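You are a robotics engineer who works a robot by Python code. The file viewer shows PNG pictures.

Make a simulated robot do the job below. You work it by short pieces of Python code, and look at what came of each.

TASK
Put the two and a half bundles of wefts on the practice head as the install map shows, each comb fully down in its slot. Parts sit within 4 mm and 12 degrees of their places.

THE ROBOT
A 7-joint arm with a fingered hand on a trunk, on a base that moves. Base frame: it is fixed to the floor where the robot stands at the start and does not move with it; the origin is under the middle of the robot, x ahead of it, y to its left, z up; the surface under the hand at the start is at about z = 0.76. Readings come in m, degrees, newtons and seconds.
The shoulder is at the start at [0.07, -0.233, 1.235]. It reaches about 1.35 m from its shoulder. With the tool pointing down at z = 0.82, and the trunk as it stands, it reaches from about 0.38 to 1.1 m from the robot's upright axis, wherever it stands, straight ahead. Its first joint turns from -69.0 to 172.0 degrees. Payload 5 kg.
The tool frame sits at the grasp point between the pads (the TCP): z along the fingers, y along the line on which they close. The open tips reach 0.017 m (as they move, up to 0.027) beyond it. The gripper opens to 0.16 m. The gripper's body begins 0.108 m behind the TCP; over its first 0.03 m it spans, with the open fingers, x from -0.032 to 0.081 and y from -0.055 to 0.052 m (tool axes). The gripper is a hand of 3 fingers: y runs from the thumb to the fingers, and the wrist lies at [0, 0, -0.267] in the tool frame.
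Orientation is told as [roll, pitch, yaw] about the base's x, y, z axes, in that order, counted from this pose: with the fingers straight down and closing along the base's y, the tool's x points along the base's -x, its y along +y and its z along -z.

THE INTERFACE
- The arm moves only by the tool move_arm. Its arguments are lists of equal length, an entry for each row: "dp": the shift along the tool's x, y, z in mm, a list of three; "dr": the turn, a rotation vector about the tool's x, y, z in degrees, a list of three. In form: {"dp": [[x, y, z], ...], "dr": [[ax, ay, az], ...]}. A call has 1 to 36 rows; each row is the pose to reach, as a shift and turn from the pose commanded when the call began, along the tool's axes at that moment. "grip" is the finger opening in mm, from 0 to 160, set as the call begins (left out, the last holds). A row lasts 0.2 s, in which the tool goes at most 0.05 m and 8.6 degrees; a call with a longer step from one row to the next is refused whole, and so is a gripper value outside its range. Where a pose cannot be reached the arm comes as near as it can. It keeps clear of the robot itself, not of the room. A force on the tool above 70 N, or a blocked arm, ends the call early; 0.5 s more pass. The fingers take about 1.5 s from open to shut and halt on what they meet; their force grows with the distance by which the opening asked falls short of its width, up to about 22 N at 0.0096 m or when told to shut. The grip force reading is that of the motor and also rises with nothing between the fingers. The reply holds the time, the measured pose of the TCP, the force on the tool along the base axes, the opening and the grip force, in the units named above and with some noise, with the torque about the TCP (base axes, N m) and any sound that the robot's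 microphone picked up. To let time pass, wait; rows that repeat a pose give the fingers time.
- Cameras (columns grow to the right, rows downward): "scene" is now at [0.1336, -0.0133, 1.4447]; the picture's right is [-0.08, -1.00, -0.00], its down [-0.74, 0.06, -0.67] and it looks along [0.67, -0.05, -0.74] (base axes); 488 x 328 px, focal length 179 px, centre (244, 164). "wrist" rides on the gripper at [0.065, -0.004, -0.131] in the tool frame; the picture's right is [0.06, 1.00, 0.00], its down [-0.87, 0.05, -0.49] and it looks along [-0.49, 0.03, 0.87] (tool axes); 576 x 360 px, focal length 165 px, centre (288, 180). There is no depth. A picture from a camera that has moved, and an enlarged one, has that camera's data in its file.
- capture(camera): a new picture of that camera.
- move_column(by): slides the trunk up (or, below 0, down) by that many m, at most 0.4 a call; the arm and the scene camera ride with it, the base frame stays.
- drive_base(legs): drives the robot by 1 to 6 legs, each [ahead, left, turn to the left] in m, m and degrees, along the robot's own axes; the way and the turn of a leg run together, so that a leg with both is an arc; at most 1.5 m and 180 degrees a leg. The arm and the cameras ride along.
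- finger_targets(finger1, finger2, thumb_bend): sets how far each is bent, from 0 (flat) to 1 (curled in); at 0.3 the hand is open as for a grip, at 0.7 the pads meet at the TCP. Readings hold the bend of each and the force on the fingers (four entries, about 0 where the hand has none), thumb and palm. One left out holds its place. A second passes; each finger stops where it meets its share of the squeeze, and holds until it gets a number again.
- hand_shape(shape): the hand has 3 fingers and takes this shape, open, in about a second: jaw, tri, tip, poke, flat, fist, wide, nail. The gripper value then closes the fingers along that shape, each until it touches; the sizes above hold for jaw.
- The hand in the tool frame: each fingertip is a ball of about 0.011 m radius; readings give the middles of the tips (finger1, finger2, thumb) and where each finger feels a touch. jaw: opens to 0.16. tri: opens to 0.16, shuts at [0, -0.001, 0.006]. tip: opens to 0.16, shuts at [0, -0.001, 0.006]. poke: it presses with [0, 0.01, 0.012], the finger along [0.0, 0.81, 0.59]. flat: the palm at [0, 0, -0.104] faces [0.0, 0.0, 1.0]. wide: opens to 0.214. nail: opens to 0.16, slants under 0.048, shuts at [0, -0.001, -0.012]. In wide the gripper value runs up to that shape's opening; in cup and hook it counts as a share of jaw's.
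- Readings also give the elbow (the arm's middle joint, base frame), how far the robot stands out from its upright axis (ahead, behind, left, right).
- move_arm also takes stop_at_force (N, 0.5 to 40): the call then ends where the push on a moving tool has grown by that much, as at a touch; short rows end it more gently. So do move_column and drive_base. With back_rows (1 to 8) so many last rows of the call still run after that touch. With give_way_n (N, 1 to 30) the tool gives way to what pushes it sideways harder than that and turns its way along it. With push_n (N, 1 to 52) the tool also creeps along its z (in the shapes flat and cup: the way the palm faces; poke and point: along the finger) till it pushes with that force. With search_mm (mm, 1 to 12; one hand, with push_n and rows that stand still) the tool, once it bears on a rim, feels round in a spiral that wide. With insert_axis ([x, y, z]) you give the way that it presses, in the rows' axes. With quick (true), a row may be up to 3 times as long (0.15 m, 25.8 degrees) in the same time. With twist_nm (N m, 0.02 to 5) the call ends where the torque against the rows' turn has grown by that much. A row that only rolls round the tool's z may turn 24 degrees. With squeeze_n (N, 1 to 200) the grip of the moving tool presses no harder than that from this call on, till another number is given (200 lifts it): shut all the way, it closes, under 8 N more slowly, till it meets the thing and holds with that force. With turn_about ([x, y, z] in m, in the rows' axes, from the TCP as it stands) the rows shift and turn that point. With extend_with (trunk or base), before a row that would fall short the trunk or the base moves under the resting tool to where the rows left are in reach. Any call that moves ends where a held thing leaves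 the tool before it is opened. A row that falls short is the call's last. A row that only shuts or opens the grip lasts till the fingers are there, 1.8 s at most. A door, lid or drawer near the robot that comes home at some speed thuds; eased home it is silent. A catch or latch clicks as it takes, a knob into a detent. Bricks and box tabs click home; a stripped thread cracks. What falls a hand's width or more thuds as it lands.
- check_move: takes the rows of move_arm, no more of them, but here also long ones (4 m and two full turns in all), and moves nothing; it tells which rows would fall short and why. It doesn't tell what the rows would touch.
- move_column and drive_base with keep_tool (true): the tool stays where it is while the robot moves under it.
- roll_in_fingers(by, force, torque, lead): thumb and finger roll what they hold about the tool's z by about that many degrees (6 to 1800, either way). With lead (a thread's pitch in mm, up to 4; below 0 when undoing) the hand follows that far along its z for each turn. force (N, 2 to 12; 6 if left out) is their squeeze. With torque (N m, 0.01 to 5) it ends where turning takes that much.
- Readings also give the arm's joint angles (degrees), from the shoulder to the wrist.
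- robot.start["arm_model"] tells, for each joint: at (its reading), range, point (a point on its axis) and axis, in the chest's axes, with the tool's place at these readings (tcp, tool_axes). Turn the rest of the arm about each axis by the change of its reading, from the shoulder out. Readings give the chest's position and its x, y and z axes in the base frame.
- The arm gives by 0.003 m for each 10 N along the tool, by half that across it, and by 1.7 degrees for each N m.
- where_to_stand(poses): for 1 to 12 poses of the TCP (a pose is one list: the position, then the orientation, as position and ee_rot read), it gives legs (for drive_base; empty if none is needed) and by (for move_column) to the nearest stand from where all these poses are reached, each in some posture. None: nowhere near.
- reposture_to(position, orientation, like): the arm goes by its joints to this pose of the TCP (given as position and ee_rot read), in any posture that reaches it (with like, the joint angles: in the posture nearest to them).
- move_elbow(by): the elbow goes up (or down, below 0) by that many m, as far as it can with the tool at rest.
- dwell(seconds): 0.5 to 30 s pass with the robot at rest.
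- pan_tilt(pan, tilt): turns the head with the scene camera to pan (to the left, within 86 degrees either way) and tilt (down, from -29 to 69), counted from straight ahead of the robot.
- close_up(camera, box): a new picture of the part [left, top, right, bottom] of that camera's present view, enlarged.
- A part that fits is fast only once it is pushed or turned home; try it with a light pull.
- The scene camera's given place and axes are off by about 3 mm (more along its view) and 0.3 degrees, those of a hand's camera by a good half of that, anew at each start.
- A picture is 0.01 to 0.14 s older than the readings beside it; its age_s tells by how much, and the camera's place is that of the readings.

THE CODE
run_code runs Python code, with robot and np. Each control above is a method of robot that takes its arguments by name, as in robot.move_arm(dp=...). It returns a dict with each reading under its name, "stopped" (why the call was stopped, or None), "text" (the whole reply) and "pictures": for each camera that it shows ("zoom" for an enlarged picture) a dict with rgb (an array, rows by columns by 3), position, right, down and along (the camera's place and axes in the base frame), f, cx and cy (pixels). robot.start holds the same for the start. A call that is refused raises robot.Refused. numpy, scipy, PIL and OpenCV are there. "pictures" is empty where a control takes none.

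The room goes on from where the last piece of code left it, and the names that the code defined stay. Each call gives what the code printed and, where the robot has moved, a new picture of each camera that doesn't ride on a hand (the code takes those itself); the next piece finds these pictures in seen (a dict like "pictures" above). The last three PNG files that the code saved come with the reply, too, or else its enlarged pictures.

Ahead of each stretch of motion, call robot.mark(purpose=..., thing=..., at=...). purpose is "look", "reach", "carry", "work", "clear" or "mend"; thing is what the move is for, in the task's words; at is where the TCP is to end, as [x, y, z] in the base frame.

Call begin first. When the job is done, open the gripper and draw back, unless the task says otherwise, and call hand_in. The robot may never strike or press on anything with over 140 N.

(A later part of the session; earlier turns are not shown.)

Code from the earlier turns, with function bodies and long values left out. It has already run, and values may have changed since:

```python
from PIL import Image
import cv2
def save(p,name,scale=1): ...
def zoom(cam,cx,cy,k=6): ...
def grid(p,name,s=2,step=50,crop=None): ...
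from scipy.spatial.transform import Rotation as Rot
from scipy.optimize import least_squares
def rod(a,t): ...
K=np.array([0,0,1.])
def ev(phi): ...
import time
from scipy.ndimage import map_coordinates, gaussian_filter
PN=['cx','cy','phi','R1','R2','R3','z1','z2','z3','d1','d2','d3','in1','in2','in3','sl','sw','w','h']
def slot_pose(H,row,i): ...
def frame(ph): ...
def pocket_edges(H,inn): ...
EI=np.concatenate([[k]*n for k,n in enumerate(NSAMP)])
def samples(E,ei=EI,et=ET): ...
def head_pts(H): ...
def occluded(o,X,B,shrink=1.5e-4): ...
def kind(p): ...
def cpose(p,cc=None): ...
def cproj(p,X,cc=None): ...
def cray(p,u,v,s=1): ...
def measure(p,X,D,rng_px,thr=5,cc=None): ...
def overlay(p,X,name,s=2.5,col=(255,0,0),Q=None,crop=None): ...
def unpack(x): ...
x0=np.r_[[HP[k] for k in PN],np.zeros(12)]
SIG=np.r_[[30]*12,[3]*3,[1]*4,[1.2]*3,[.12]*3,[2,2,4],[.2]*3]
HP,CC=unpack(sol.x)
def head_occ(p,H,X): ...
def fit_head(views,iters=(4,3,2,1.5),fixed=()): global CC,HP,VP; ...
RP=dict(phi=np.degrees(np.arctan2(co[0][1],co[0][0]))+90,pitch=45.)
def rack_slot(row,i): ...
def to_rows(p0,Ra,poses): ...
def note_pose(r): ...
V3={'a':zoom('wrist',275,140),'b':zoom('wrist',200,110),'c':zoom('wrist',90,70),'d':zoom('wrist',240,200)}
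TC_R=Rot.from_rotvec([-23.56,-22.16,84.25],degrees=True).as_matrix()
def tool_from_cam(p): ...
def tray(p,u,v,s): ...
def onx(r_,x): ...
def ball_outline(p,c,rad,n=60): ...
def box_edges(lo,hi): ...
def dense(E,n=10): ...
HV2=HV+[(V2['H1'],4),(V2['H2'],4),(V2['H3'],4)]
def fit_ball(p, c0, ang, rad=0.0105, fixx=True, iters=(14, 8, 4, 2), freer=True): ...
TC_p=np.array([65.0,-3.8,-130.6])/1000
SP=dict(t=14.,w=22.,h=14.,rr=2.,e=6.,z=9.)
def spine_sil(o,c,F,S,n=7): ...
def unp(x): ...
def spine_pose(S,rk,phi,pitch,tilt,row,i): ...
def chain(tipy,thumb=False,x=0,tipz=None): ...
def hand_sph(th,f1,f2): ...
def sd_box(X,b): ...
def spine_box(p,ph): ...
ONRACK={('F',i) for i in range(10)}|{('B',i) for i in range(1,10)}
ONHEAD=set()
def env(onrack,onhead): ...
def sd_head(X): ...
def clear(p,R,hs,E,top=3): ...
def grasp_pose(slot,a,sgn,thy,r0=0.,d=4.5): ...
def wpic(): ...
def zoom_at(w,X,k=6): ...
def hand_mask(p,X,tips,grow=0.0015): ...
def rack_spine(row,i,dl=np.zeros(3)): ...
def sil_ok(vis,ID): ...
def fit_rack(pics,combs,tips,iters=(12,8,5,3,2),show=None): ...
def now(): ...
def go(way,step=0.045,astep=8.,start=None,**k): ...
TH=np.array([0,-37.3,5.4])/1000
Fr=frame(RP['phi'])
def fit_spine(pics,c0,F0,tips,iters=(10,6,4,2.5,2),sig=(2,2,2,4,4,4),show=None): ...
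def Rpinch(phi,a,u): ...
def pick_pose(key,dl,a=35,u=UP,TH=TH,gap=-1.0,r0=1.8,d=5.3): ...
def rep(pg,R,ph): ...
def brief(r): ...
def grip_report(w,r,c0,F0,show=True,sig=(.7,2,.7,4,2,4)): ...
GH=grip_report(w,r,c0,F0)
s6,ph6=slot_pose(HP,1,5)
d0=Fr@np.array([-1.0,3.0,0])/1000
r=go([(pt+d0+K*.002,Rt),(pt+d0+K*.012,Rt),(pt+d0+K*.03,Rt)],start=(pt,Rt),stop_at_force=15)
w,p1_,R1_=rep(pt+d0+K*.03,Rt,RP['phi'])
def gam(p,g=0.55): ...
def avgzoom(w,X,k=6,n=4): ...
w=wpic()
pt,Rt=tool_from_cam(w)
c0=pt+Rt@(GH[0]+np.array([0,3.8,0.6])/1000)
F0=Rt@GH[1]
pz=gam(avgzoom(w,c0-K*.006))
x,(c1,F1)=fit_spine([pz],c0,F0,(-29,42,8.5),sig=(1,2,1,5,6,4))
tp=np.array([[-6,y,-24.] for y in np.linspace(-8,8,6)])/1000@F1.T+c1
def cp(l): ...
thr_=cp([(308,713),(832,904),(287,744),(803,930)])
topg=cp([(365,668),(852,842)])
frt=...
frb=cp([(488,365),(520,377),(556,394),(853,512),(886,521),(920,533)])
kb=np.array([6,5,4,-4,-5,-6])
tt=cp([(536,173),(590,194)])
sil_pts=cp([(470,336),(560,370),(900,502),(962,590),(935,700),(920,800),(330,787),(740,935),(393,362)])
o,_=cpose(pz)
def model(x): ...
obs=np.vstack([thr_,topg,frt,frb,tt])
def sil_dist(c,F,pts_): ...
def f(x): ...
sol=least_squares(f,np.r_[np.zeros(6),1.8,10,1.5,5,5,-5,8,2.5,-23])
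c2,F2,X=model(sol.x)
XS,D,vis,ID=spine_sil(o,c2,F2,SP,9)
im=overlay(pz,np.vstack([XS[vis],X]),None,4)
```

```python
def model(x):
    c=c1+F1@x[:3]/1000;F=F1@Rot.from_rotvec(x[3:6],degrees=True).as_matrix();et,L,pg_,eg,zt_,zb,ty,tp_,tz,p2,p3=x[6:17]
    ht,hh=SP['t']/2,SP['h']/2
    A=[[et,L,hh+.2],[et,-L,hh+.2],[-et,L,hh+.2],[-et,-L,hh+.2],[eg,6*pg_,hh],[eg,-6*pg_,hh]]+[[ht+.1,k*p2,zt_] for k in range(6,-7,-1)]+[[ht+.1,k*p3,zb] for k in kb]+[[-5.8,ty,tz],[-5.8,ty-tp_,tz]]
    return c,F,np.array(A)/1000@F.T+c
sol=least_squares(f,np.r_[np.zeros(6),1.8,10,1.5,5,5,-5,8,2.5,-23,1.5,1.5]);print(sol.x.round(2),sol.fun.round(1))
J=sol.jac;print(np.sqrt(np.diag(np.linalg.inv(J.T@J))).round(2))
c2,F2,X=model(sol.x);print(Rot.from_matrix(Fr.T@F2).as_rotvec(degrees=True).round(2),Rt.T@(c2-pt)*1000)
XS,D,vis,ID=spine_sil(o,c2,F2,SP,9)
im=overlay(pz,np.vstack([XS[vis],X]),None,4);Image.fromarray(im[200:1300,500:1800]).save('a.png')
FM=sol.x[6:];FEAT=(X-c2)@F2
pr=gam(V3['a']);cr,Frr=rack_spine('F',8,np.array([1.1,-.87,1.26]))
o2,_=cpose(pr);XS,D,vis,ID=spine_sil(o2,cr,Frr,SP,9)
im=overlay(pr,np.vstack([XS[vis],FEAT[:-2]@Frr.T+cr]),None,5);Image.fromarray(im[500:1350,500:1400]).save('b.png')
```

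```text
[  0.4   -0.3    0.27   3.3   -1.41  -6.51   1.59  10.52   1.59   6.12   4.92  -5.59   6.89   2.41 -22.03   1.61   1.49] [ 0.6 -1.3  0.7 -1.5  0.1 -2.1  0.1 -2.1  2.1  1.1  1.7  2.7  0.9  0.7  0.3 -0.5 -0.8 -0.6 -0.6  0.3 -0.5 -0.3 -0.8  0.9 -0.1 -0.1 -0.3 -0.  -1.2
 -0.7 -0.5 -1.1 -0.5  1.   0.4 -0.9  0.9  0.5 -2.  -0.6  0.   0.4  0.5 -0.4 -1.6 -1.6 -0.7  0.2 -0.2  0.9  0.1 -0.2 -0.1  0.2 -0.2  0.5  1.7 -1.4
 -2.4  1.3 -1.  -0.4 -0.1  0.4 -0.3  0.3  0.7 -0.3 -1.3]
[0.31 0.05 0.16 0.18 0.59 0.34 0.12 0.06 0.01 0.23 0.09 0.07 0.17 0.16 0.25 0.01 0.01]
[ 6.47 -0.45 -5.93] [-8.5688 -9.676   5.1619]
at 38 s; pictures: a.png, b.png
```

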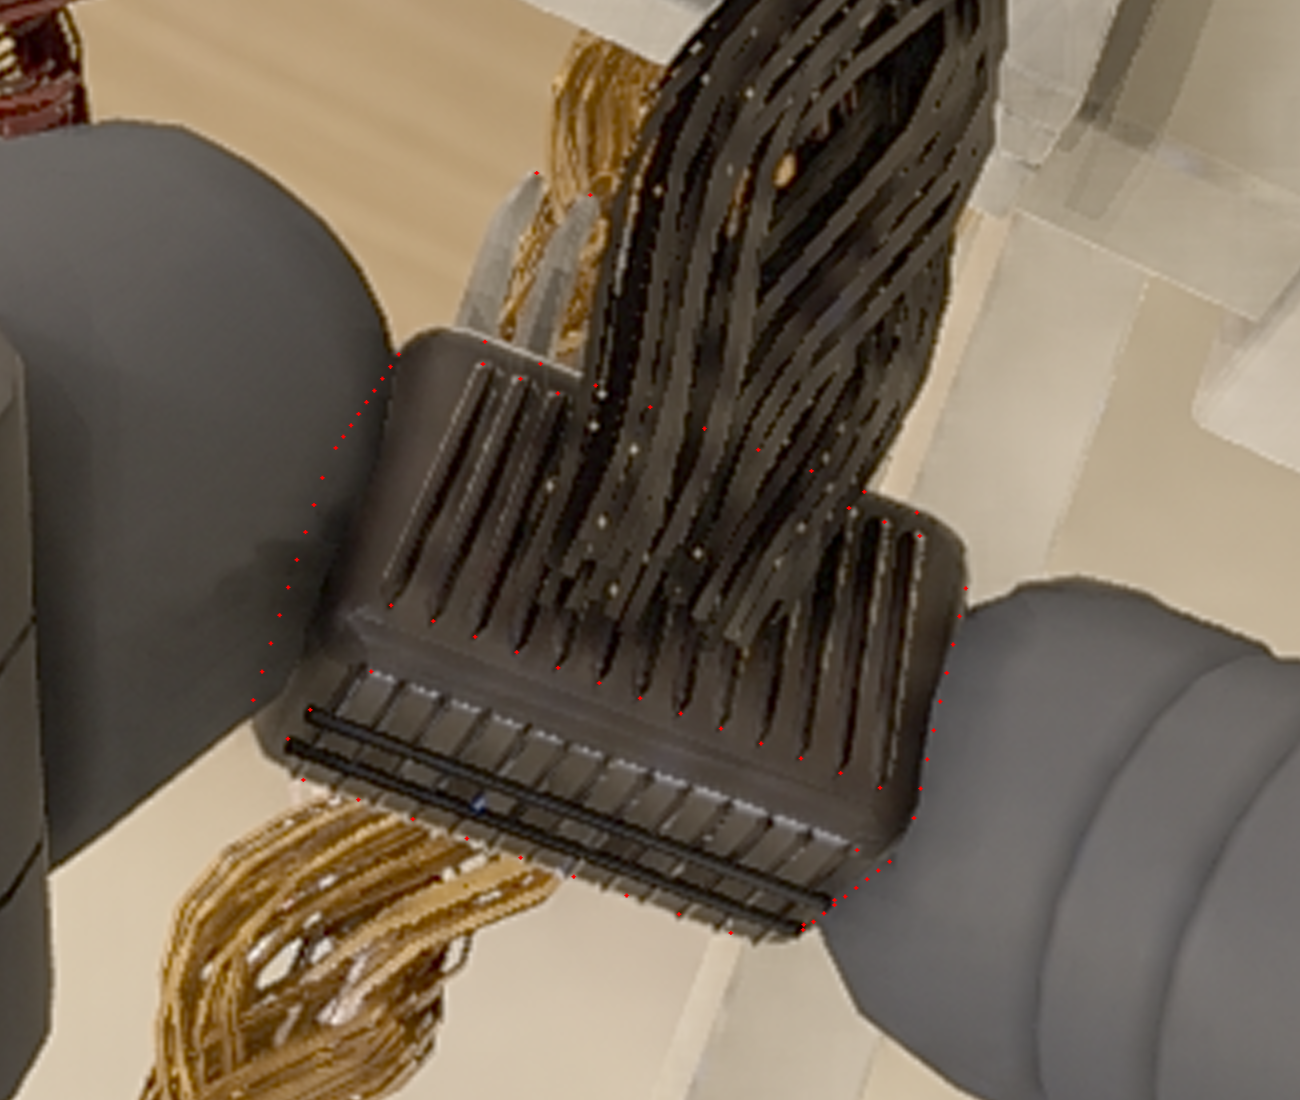

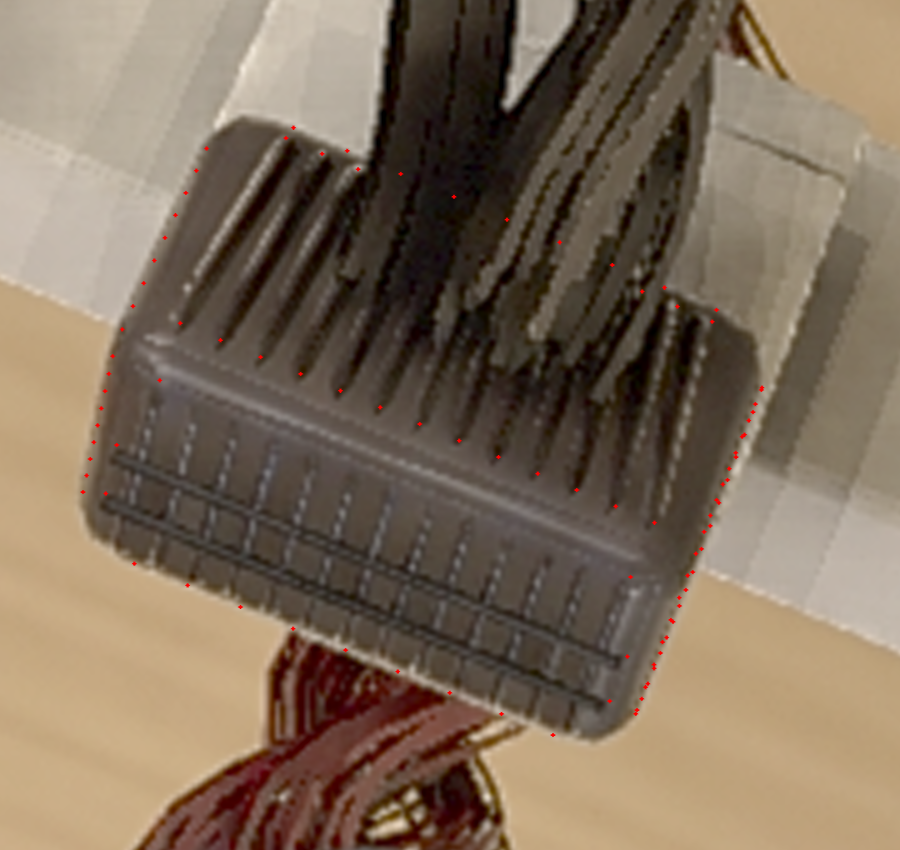

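```python
from scipy.spatial.transform import Slerp
from scipy.ndimage import gaussian_filter1d
def flow(p0,Ra,way,v=0.042,wv=7.0,smooth=0.02,ease=3):
    Ps=np.array([p0]+[w_[0] for w_ in way]);Rs=Rot.from_matrix([Ra]+[w_[1] for w_ in way])
    seg=np.maximum(np.linalg.norm(np.diff(Ps,axis=0),axis=1),(Rs[:-1].inv()*Rs[1:]).magnitude()*180/np.pi/wv*v)+1e-6
    s=np.r_[0,np.cumsum(seg)];N=max(20,int(s[-1]/0.001));u=np.linspace(0,s[-1],N)
    Pd=np.c_[tuple(np.interp(u,s,Ps[:,i]) for i in range(3))];Qd=Slerp(s,Rs)(u).as_quat()
    for i in range(1,N):
        if Qd[i]@Qd[i-1]<0:Qd[i]*=-1
    Y=np.c_[Pd,Qd];Z=Y.copy();du=u[1]
    for i in range(N):
        h=int(min(smooth/du,i*0.5,(N-1-i)*0.5))
        if h>0:Z[i]=Y[i-h:i+h+1].mean(0)
    n=int(np.ceil(s[-1]/v+ease*0.9))
    while True:
        wts=np.minimum(1,np.minimum(np.arange(n)+.6,n-np.arange(n)-.4)/ease)
        if (wts/wts.sum()*s[-1]).max()<=v*1.1:break
        n+=1
    t=np.cumsum(wts)/wts.sum()*s[-1];Z=np.c_[tuple(np.interp(t,u,Z[:,i]) for i in range(7))]
    return [(z[:3],Rot.from_quat(z[3:]).as_matrix()) for z in Z]
TIPL=np.array([-5.8,0,-22.6])/1000   # blade tip (middle) in the spine frame
def hand_for(slot,G,off,pitch=0.):
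    # tool pose that puts the blade tip at off (mm: outward, sideways, up) from the slot mouth
    p,ph=slot;Fs=frame(ph);Fc=Fs@rod(np.array([0,1.,0]),np.radians(pitch));R=Fc@G[1].T
    return p+Fs@np.array(off)/1000-Fc@TIPL-R@G[0],R
HC=np.array([HP['cx'],HP['cy'],0])/1000
def orbit(G,ph,rad,z): return hand_for((HC+ev(ph)*rad+K*z,ph),G,(0,0,0))
G=(Rt.T@(c2-pt),Rt.T@F2)
slot=slot_pose(HP,1,5)
tipnow=c2+F2@TIPL;print(tipnow,(tipnow-rack_slot('F',9)[0])@Fr*1000)
way=[(pt+Fr@np.array([.045,.02,.008]),Rt),hand_for(rack_slot('F',1),G,(55,0,20)),orbit(G,190,.165,.975),orbit(G,225,.145,.97),orbit(G,250,.128,.964),hand_for(slot,G,(12,0,5))]
poses=flow(pt,Rt,way);print(len(poses))
def path_clear(poses,tips,E,sub=3):
    hs=hand_sph(*tips);res=[]
    for i in range(len(poses)):
        for k in range(sub):
            if i==0 and k<sub-1:continue
            a=(k+1)/sub;p=poses[i][0]*a+poses[max(i-1,0)][0]*(1-a);res.append((clear(p,poses[i][1],hs,E,1)[0],i))
    res.sort();return res[0]
ONRACK.discard(('F',9));E=env(ONRACK,ONHEAD)
print(path_clear(poses,(-29,42,8.5),E),[clear(*hand_for(slot,G,(0,0,z)),hand_sph(-29,42,8.5),E,2) for z in (3,-15)])
print(robot.check_move(**to_rows(pt,Rt,poses))['text'])
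```

```text
[0.3742 0.2543 0.9819] [ 1.3115  2.4057 14.8413]
27
((10.5, 'thumb', 'pocket2.6'), 26) [[(1.3, 'thumb', 'head'), (1.9, 'thumb', 'pocket2.6')], [(-1.2, 'thumb', 'pocket1.5'), (-0.0, 'f2', 'pocket1.5')]]
every row is in reach
fingertips at the last pose, as now bent (base frame): [[0.536, -0.424, 0.962], [0.563, -0.397, 0.986], [0.603, -0.405, 0.983]]
at 38 s; pictures: scene
```

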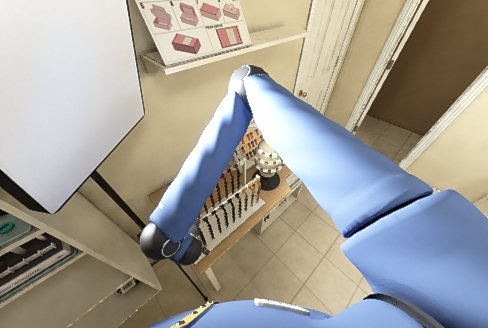

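```python
_chain=chain
def chain(tipy,thumb=False,x=0,tipz=None):
    c=_chain(tipy,thumb,x,3.5 if abs(tipy)<35 else None);return c
r=robot.move_arm(**to_rows(pt,Rt,poses));brief(r);print(r['fingertips'])
w,pt,Rt=rep(*poses[-1],slot[1])
save(w,'a.png',2)
cS=pt+Rt@G[0];FS=Rt@G[1]
pz=gam(zoom_at(w,cS-K*.012,5),.7);o,_=cpose(pz)
X,D=head_pts(HP);XS,D_,vis,ID=spine_sil(o,cS,FS,SP,9)
_=overlay(pz,np.vstack([X[~head_occ(pz,HP,X)],XS[vis],FEAT@FS.T+cS]),'b.png',2.5)
```

```text
{'stopped': None, 'time': 44.4, 'wrist_force': [-0.2, -0.5, -0.4], 'mean force': None, 'bend': [0.55, 0.72, 0.6], 'finger forces': [0.1, 14.3, 0.0, 0.0, 14.3, 0.0], 'joint angles': [93.1, 34.0, -130.4, 61.7, -40.5, 53.2, -81.1], 'chest position': [-0.1282, 0.224, 1.5002]} []
[[0.0141, 0.0403, 0.0054], [-0.0149, 0.0075, 0.0042], [0.0003, -0.0307, 0.0053]]
err e,t,z [ 0.27 -1.44 -2.15] rot [-0.14  0.01 -0.33]
at 45 s; pictures: scene, a.png, b.png
```

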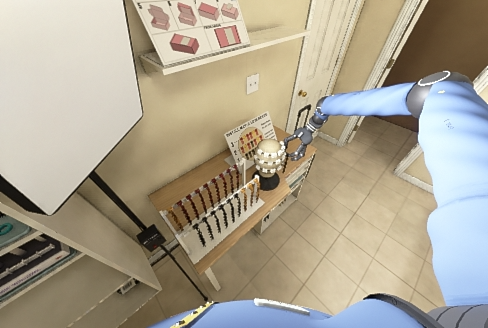

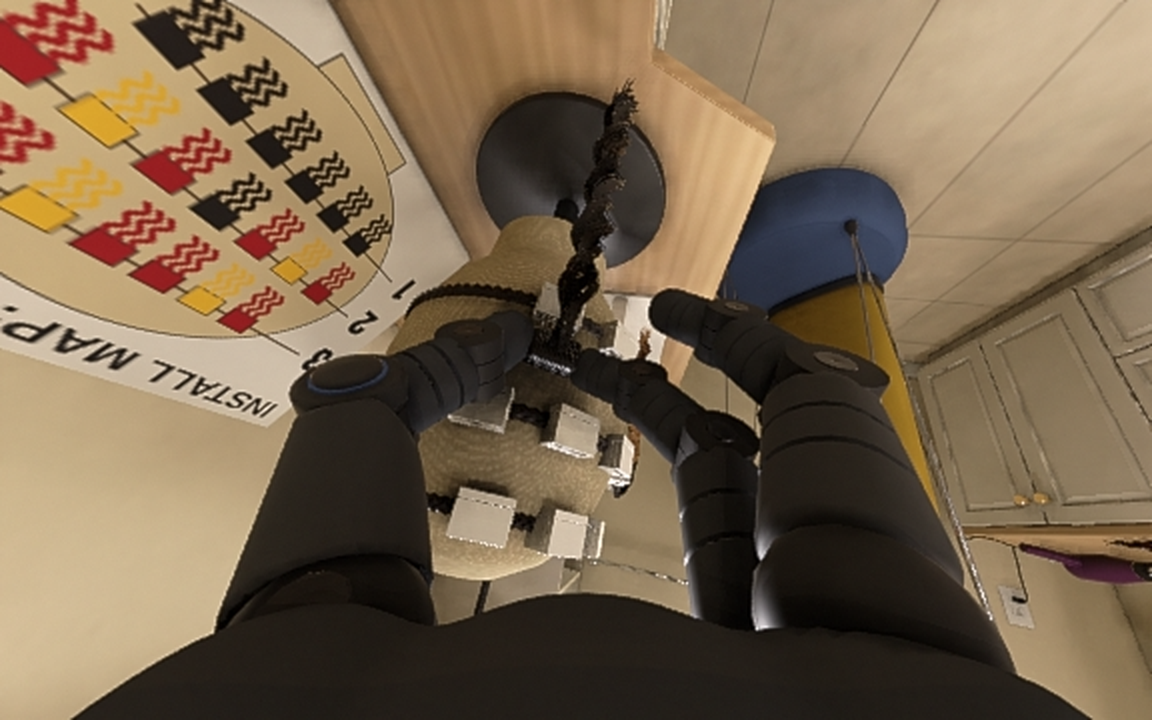

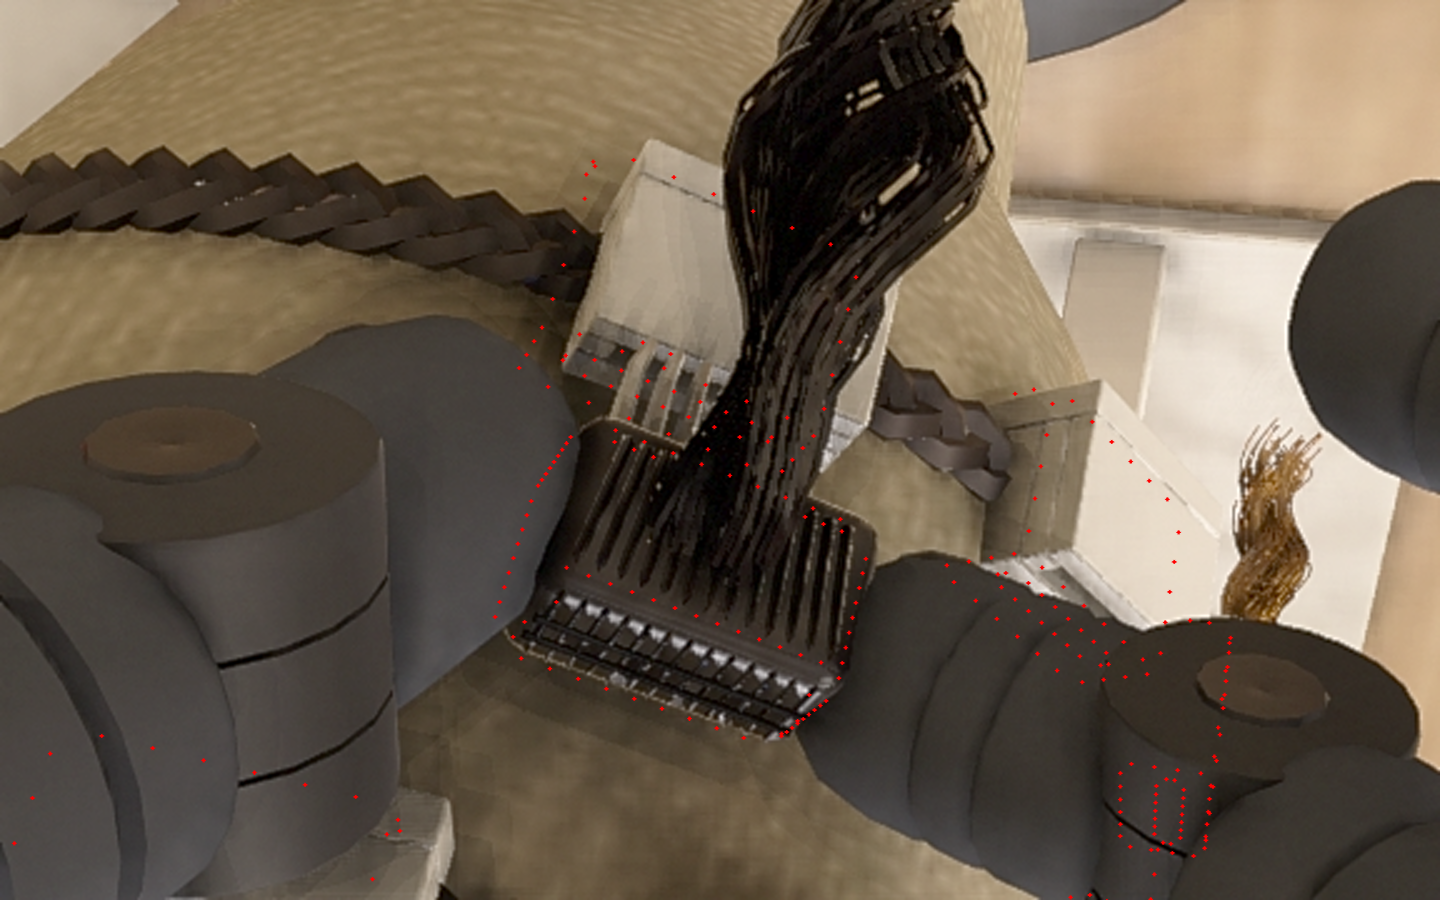

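```python
def caps_mask(o,X,Cc,rad):
    Cc=Cc-o;d=X-o;L=np.linalg.norm(d,axis=1);d=d/L[:,None];t=np.clip(Cc@d.T,0,L[None,:]+0.002)
    return (np.linalg.norm(Cc[:,None]-t[...,None]*d[None],axis=2)<np.reshape(rad,(-1,1))).any(0)
def weft_sph(c,F):
    e=F[:,0].copy();e[2]=0
    l=[c+e*.008-K*.003,c+e*.013-K*.011]+[c+e*.018-K*z for z in np.arange(.02,.2,.008)]
    return np.array(l),np.r_[.007,.008,.009,[.013]*(len(l)-3)]
_head_occ=head_occ
def head_occ(p,H,X):
    occ=_head_occ(p,H,X);o,_=cpose(p)
    if 'tips' in p:
        occ|=hand_mask(p,X,p['tips'],0.003)
        h=np.array([SP['t'],SP['w'],SP['h']])/2000+.001
        sp=[(slot_pose(H,*k)[0]+frame(slot_pose(H,*k)[1])@np.array([SP['e'],0,SP['z']])/1000,frame(slot_pose(H,*k)[1])) for k in p.get('placed',())]
        if p.get('G') is not None:
            pt_,Rt_=tool_from_cam(p);c=pt_+Rt_@p['G'][0];F=Rt_@p['G'][1];sp.append((c,F))
            occ|=occluded(o,X,[(c,F,np.array([-.007,-.009,-.024]),np.array([-.0045,.009,0]))])
        for c,F in sp:
            occ|=occluded(o,X,[(c,F,-h,h)])|caps_mask(o,X,*weft_sph(c,F))
    return occ
def coarse(pics,rng_mm=5,step=0.5):
    # shift of the camera (its right, down) that best lays the model on the edges
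    X,D=head_pts(HP);sc=0;g=np.arange(-rng_mm,rng_mm+.01,step);best=[]
    data=[]
    for p in pics:
        ok=~head_occ(p,HP,X);uv=cproj(p,X);ok&=(uv[:,0]>0)&(uv[:,0]<576)&(uv[:,1]>0)&(uv[:,1]<360)
        t=cproj(p,X[ok]+D[ok]*1e-4)-uv[ok];t/=np.linalg.norm(t,axis=1)[:,None]
        I=gaussian_filter(np.asarray(p['rgb'],float).mean(2),1.5);gy,gx=np.gradient(I);data.append((p,X[ok],t,gx,gy))
    for a in g:
        for b in g:
            s=0
            for p,Xo,t,gx,gy in data:
                uv=cproj(p,Xo,CC['wrist']+[a,b,0,0,0,0]);m=lambda I:map_coordinates(I,[uv[:,1],uv[:,0]],order=1)
                s+=np.sqrt(np.abs(-m(gx)*t[:,1]+m(gy)*t[:,0])).sum()
            best.append((s,a,b))
    best.sort(reverse=True);return best[0]
def tag(p,tips,G): p['tips']=tips;p['G']=G;p['placed']=set(ONHEAD);return p
tips=(-29,42,8.5)
V4=[tag(zoom_at(w,X_,5),tips,G) for X_ in (slot[0]-K*.005+(slot_pose(HP,1,4)[0]-slot[0])*.3,slot_pose(HP,2,5)[0]-K*.009,slot_pose(HP,3,5)[0]*.5+slot_pose(HP,3,4)[0]*.5-K*.009)]
b=coarse(V4);print(b)
def fit_head(views,iters=(4,3,2,1.5),vp0=None,vs=(.25,.25,.25,.04,.04,.04),free=None):
    global HP,CC,VP
    nv=max(g for _,g in views)+1;vp=np.zeros((nv,6))
    if vp0 is not None: vp[:len(vp0)]=vp0
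    for rg in iters:
        X,D=head_pts(HP);M=[]
        for p,g in views:
            cc0=CC[kind(p)].copy();CC[kind(p)]=cc0+vp[g]
            ok,Q,n=measure(p,X,D,rg);ok&=~head_occ(p,HP,X);M.append((ok,Q[ok],n[ok]));CC[kind(p)]=cc0
        def f(x):
            H,cc=unpack(x);X,_=head_pts(H);v=x[len(x0):].reshape(-1,6);r_=[]
            for (p,g),(ok,Q,n) in zip(views,M):
                e=((cproj(p,X[ok],cc[kind(p)]+v[g])-Q)*n).sum(1)/0.5
                r_.append(np.sign(e)*np.sqrt(np.log1p(e*e))*0.6)
            return np.r_[np.concatenate(r_),(x[:len(x0)]-x0)/SIG,(v/(np.array(vs)*max(1,rg/2)**2)).ravel()]
        xi=np.r_[[HP[k] for k in PN],CC['wrist'],CC['scene'],vp.ravel()]
        sol=least_squares(f,xi,x_scale='jac',max_nfev=25);HP,CC=unpack(sol.x);vp=sol.x[len(x0):].reshape(-1,6)
    VP=vp;X,_=head_pts(HP)
    print([(g,int(ok.sum()),float(np.median(np.abs(((cproj(p,X[ok],CC[kind(p)]+vp[g])-Q)*n).sum(1))).round(2))) for (p,g),(ok,Q,n) in zip(views,M) if ok.any()])
    print({k:round(float(v),2) for k,v in HP.items()},CC,vp.round(2),sep='\n')
HP_old,CC_old=dict(HP),{k:v.copy() for k,v in CC.items()}
HV3=HV2+[(p,5) for p in V4]
t0=time.time();fit_head(HV3,iters=(6,4,3,2,2),vp0=np.vstack([VP,[b[1],b[2],0,0,0,0]]));print(time.time()-t0)
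X,D=head_pts(HP)
for p,nm in zip(V4,'abc'): overlay(p,X[~head_occ(p,HP,X)],nm+'.png',2)
```

```text
(np.float64(1543.0493628396475), np.float64(-4.5), np.float64(0.0))
[(0, 872, 0.18), (0, 806, 0.18), (1, 356, 0.21), (1, 182, 0.21), (1, 184, 0.23), (1, 81, 0.27), (1, 290, 0.27), (2, 943, 0.16), (3, 876, 0.15), (4, 276, 0.26), (4, 111, 0.4), (4, 156, 0.26), (5, 24, 0.31), (5, 180, 0.32), (5, 157, 0.33)]
{'cx': 607.26, 'cy': -300.25, 'phi': 181.1, 'R1': 89.15, 'R2': 89.17, 'R3': 76.62, 'z1': 957.51, 'z2': 1019.66, 'z3': 1064.71, 'd1': 29.98, 'd2': 29.99, 'd3': 31.99, 'in1': 5.59, 'in2': 8.3, 'in3': 12.49, 'sl': 9.57, 'sw': 1.53, 'w': 2.9, 'h': 18.56}
{'wrist': array([-1.6879, -0.124 ,  0.7899, -0.138 , -0.0659, -0.0537]), 'scene': array([-0.0027, -1.4907, -7.5297, -0.1439,  0.1542,  0.3841])}
[[ 0.01 -0.07  0.04  0.01 -0.    0.  ]
 [-0.34 -0.41 -0.16  0.07 -0.05 -0.03]
 [ 0.18  0.36  0.23 -0.07  0.    0.02]
 [-0.01  0.05 -0.07 -0.01  0.01  0.01]
 [ 0.4  -0.09 -0.   -0.01  0.05  0.03]
 [-0.26  0.14 -0.05 -0.   -0.01 -0.03]]
82.21787023544312
at 45 s; pictures: a.png, b.png, c.png
```

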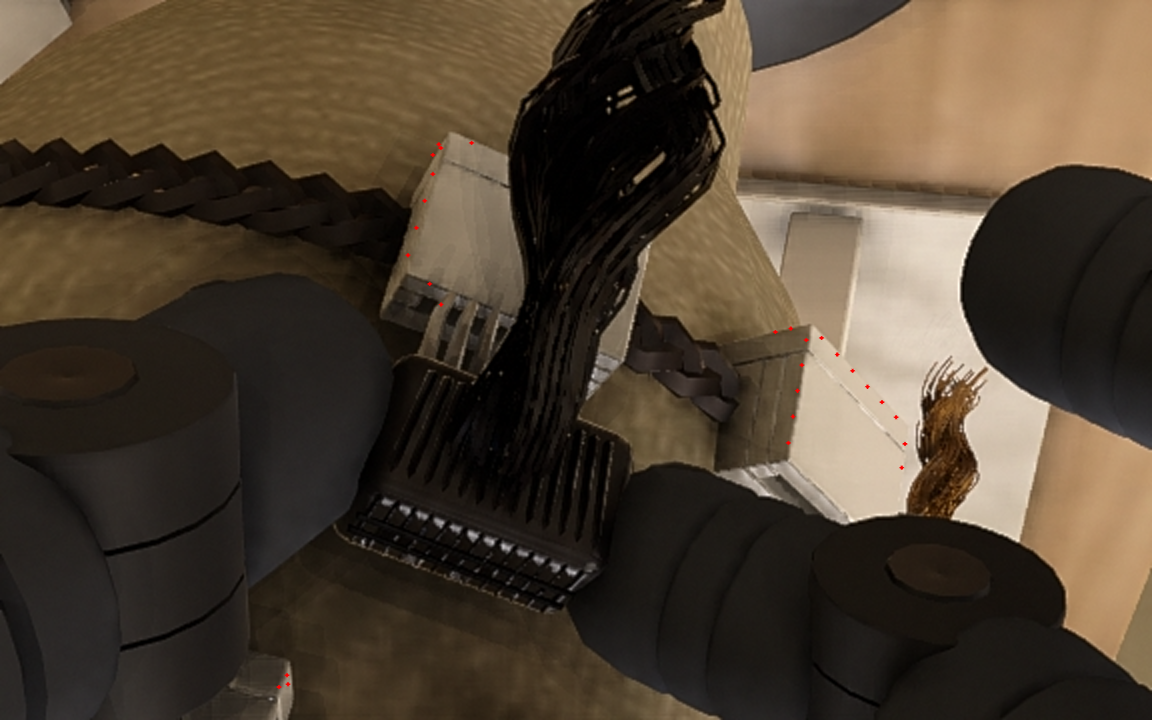

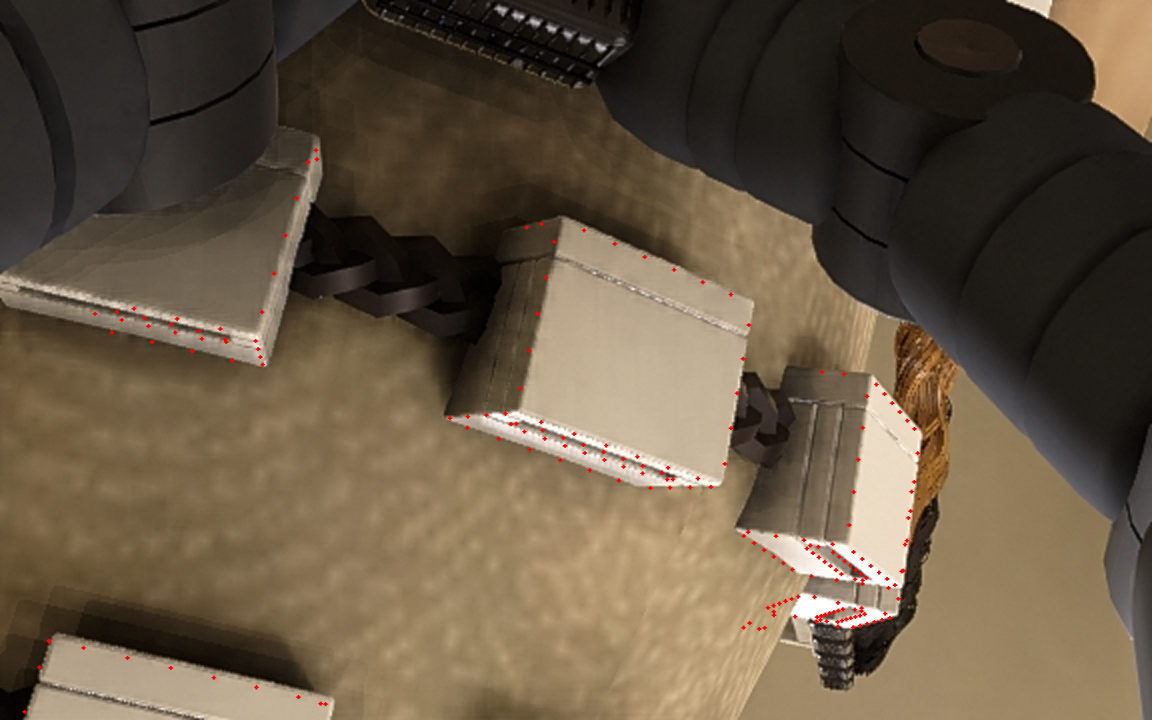

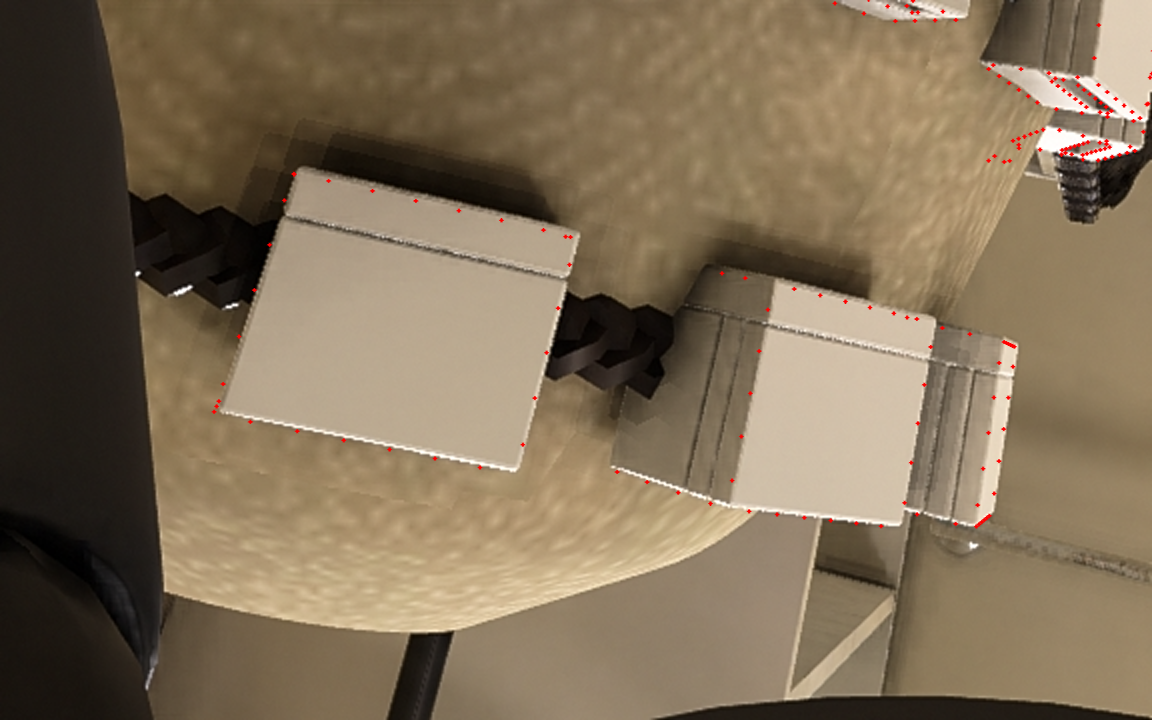

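```python
def mount(cc): return TC_p+TC_R@cc[:3]/1000,TC_R@Rot.from_rotvec(cc[3:],degrees=True).as_matrix()
def conv(X,cc0,cc1): o0,R0_=mount(cc0);o1,R1=mount(cc1);return o1+R1@R0_.T@(X-o0),R1@R0_.T
g0,dR=conv(G[0],CC_old['wrist'],CC['wrist']);G=(g0,dR@G[1]);TH=conv(TH,CC_old['wrist'],CC['wrist'])[0];print(G[0]*1000,TH*1000)
HC=np.array([HP['cx'],HP['cy'],0])/1000
def local_head(pics,iters=(6,4,2.5,2),show=None):
    X,D=head_pts(HP);v=np.zeros(6);cc0=CC['wrist'].copy()
    vis=[~head_occ(p,HP,X) for p in pics]
    for rg in iters:
        M=[]
        for p,vi in zip(pics,vis):
            ok,Q,n=measure(p,X[vi],D[vi],rg,thr=6,cc=cc0+v);M.append((X[vi][ok],Q[ok],n[ok]))
        def f(v):
            e=np.concatenate([((cproj(p,Xo,cc0+v)-Q)*n).sum(1) for p,(Xo,Q,n) in zip(pics,M) if len(Xo)])/max(.6,rg/3)
            return np.r_[np.sign(e)*np.sqrt(np.log1p(e*e))*.7,v/[.7,.7,.7,.08,.08,.08]]
        sol=least_squares(f,v);v=sol.x
    o,Rc=cpose(pics[0],cc0+v);om,Rm_=mount(cc0);Rt=Rc@Rm_.T
    return o-Rt@om,Rt,v,sum(len(m[0]) for m in M)
def head_pics(w,key,tips,G):
    s,ph=slot_pose(HP,*key);row=key[0];e=ev(ph);t=np.cross(K,e)
    if row==1: L=[s-K*.005-t*.008,s+K*.052-t*.008,s+K*.098-e*.012]
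    elif row==2: L=[s-K*.005,s+K*.036-e*.012-t*.012,s+K*.036-e*.012+t*.02,s-K*.01-t*.04-e*.01]
    else: L=[s-K*.005,s-K*.01-t*.035-e*.01,s-K*.05+e*.01-t*.025]
    return [tag(zoom_at(w,X_,5),tips,G) for X_ in L]
def tip_off(pt,Rt,G,slot):
    Fs=frame(slot[1]);F=Rt@G[1];return (pt+Rt@G[0]+F@TIPL-slot[0])@Fs*1000,Rot.from_matrix(Fs.T@F).as_rotvec(degrees=True)
def view(key,G,tips,name='a.png',k=6):
    slot=slot_pose(HP,*key);w=wpic();pics=head_pics(w,key,tips,G);pl,Rl,v,n=local_head(pics)
    off,rot=tip_off(pl,Rl,G,slot);print('tip',off.round(2),'rot',rot.round(1),'v',v.round(2),n)
    if name:
        pt,Rt=tool_from_cam(w);pz=gam(zoom_at(w,slot[0]+K*.006,k),.7);T=lambda X:(X-pl)@Rl@Rt.T+pt
        x,_=samples(pocket_edges(HP,HP['in%d'%key[0]]));X=x[:EI.tolist().index(11)]@frame(slot[1]).T+slot[0]
        im=overlay(pz,T(X),None,2.5);c=pt+Rt@G[0];F=Rt@G[1]
        for u,v_ in cproj(pz,FEAT@F.T+c): cv2.circle(im,(int((u+.5)*2.5),int((v_+.5)*2.5)),2,(0,255,255),-1)
        Image.fromarray(im[:,250:1200]).save(name)
    return pl,Rl,off
key=(1,5);slot=slot_pose(HP,*key)
pl,Rl,off=view(key,G,tips,None)
r=go([hand_for(slot,G,(0,0,3))],start=(pl,Rl),step=.006,stop_at_force=3);brief(r)
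pl,Rl,off=view(key,G,tips)
```

```text
[ -8.1392 -12.6486   3.3718] [  0.487  -40.2548   3.6036]
tip [9.49 1.8  3.44] rot [-0.2  0.  -0.3] v [-0.31  0.13 -0.02 -0.01 -0.01 -0.05] 302
{'stopped': "stopped in row 2: the force on the tool changed by as much as was asked; the commanded pose now lies on the row's line, as far along as the tool got", 'time': 45.9, 'wrist_force': [-0.6, -1.2, -0.7], 'mean force': None, 'bend': [0.55, 0.71, 0.6], 'finger forces': [0.0, 14.8, 0.0, 0.0, 16.1, 0.0], 'joint angles': [93.2, 33.9, -130.3, 62.2, -40.6, 52.9, -81.0], 'chest position': [-0.1283, 0.2238, 1.5002]} ['stopped in row 2']
tip [3.55 0.75 3.97] rot [-0.2  0.   0.1] v [ 0.59 -0.4  -0.25  0.06 -0.03 -0.02] 325
at 46 s; pictures: scene, a.png
```

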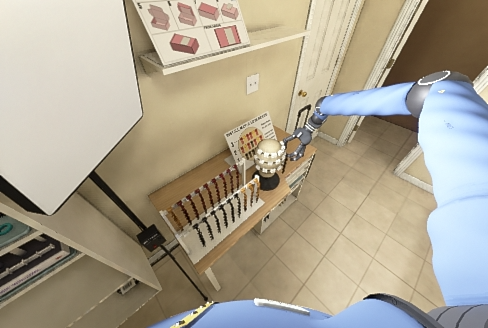

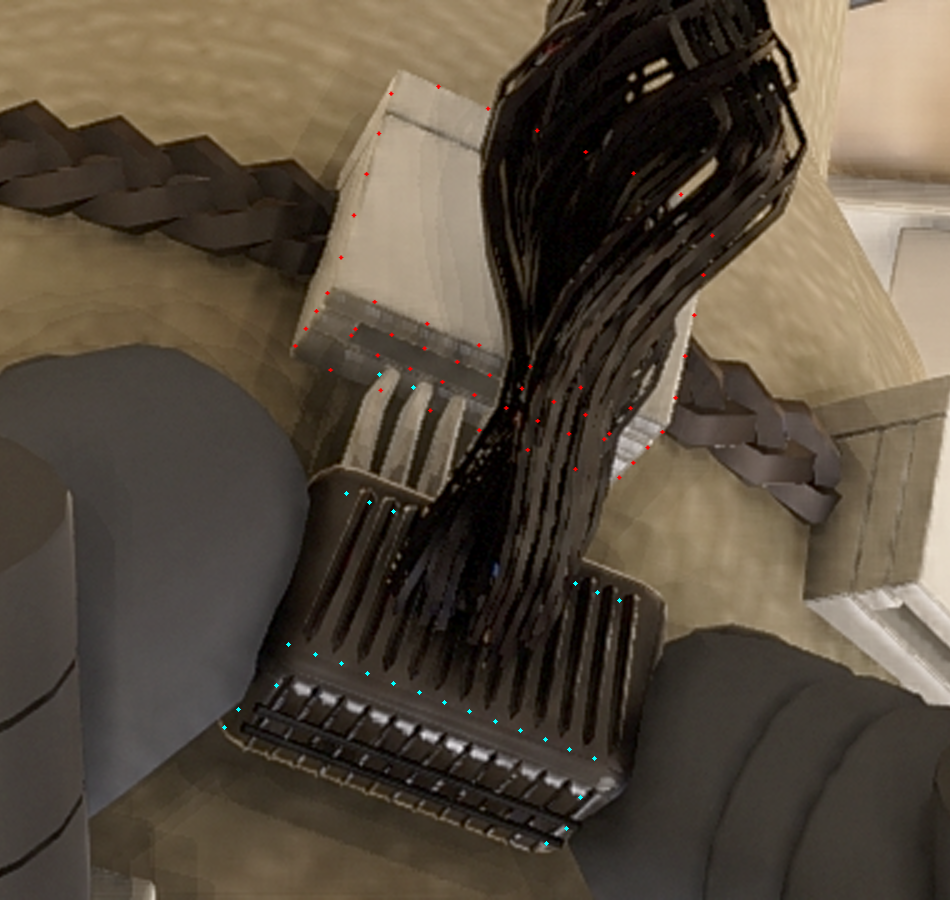

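```python
print(r['text'][:900])
r2=robot.dwell(seconds=0.5);brief(r2);print(r2['touch'],r2['fingertips'])
E=env(ONRACK,ONHEAD)
print(clear(pl,Rl,hand_sph(-30.7,40.3,7.5),E,5))
Fs=frame(slot[1])
hs=hand_sph(-30.7,40.3,7.5)['thumb'];Xh=hs[:,:3]@Rl.T+pl
print(np.c_[hs*1000,(Xh-slot[0])@Fs*1000,(sd_box(Xh,E['pocket2.6'])-hs[:,3])*1000,(sd_head(Xh)-hs[:,3])*1000][:18].round(1))
w=wpic();grid(gam(zoom_at(w,slot[0]+K*.03+Fs[:,1]*.02,3.5),.6),'a.png',2.5)
s=robot.capture(camera='scene')['pictures']['scene'];u,v=cproj(s,slot[0])[0];grid(zoom('scene',u,v),'b.png',3)
```

```text
time: 45.9
position: [0.5727, -0.4052, 0.9824]
ee_rot: [-11.2, -34.4, 103.1]
wrist_force: [-0.6, -1.2, -0.7]
ft_torque: [0.04, 0.0, -0.01]
width: 0.0575
finger_force: 15.4
shape: fingers
bend: [0.55, 0.71, 0.6]
finger forces: [0.0, 14.8, 0.0, 0.0, 16.1, 0.0]
fingertips: [[0.0141, 0.0403, 0.0054], [-0.014, 0.0079, 0.0046], [-0.0004, -0.0296, 0.0048]]
touch: [-, [-0.012, 0.0001, 0.0039], [-0.0038, -0.0234, 0.0054]]
joint angles: [93.2, 33.9, -130.3, 62.2, -40.6, 52.9, -81.0]
elbow: [0.1562, -0.4713, 1.5028]
joints allow a turn about the tool's z of: [280.0, -110.0]
trunk travel left (down, up): [-0.89, 0.05]
robot x, y, heading: [-0.1303, 0.2345, -24.1]
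stands out: [1.016, 0.28, 0.28, 0.626]
chest position: [-0.1283, 0.2238, 1.5002]
chest axes: [[0.9125, -0.4089, -0.0055], [0.409, 0.9125, 0.0045], [0.0032, -0.0064, 1.0]]
head pan, tilt: [-1.9, 46.0]
stopped in row 2: the force on the tool 
{'stopped': None, 'time': 46.4, 'wrist_force': [-0.2, -0.6, -0.9], 'mean force': [-0.44, -0.89, 0.11], 'bend': [0.55, 0.71, 0.6], 'finger forces': [0.1, 14.7, 0.0, 0.0, 15.4, 0.1], 'joint angles': [93.1, 33.8, -130.4, 62.1, -40.5, 53.1, -81.1], 'chest position': [-0.1283, 0.2239, 1.5002]} []
[None, [-0.0123, -0.0002, 0.0039], [-0.0042, -0.0226, 0.0054]] [[0.0141, 0.0403, 0.0054], [-0.014, 0.0079, 0.0046], [-0.0004, -0.0296, 0.0048]]
[(4.2, 'thumb', 'pocket2.6'), (5.0, 'thumb', 'head'), (8.1, 'f2', 'pocket2.5'), (8.2, 'f2', 'head'), (14.9, 'thumb', 'pocket1.5')]
[[  0.  -30.7   3.5  11.5   9.   20.6  24.7   8.5   5. ]
 [  0.  -31.8   0.3  11.5  10.5  21.8  27.5   6.6   6.9]
 [  0.  -32.8  -3.   11.5  12.1  23.1  30.3   5.2   8.8]
 [  0.  -33.9  -6.2  11.5  13.6  24.3  33.1   4.4  10.8]
 [  0.  -35.   -9.5  11.5  15.1  25.6  35.9   4.2  12.8]
 [  0.  -36.1 -12.7  11.5  16.6  26.8  38.7   4.7  14.9]
 [  0.  -37.1 -16.   11.5  18.2  28.   41.5   5.9  17. ]
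 [  0.  -38.2 -19.2  11.5  19.7  29.3  44.4   7.6  19.1]
 [  0.  -39.3 -22.5  11.5  21.2  30.5  47.2   9.4  21.2]
 [  0.  -39.3 -22.5  12.   21.2  30.5  47.2   8.9  20.7]
 [  0.  -41.8 -26.8  12.2  22.9  33.2  51.   10.9  23.4]
 [  0.  -44.2 -31.1  12.5  24.5  35.8  54.9  12.9  26.1]
 [  0.  -46.7 -35.4  12.8  26.2  38.4  58.8  15.   28.8]
 [  0.  -49.1 -39.7  13.   27.8  41.   62.7  17.   31.7]
 [  0.  -51.6 -44.1  13.2  29.5  43.6  66.6  19.3  34.6]
 [  0.  -54.  -48.4  13.5  31.1  46.2  70.4  22.   37.6]
 [  0.  -56.5 -52.7  13.8  32.8  48.8  74.3  25.2  40.7]
 [  0.  -59.  -57.   14.   34.5  51.4  78.2  28.6  43.8]]
at 46 s; pictures: scene, a.png, b.png
```

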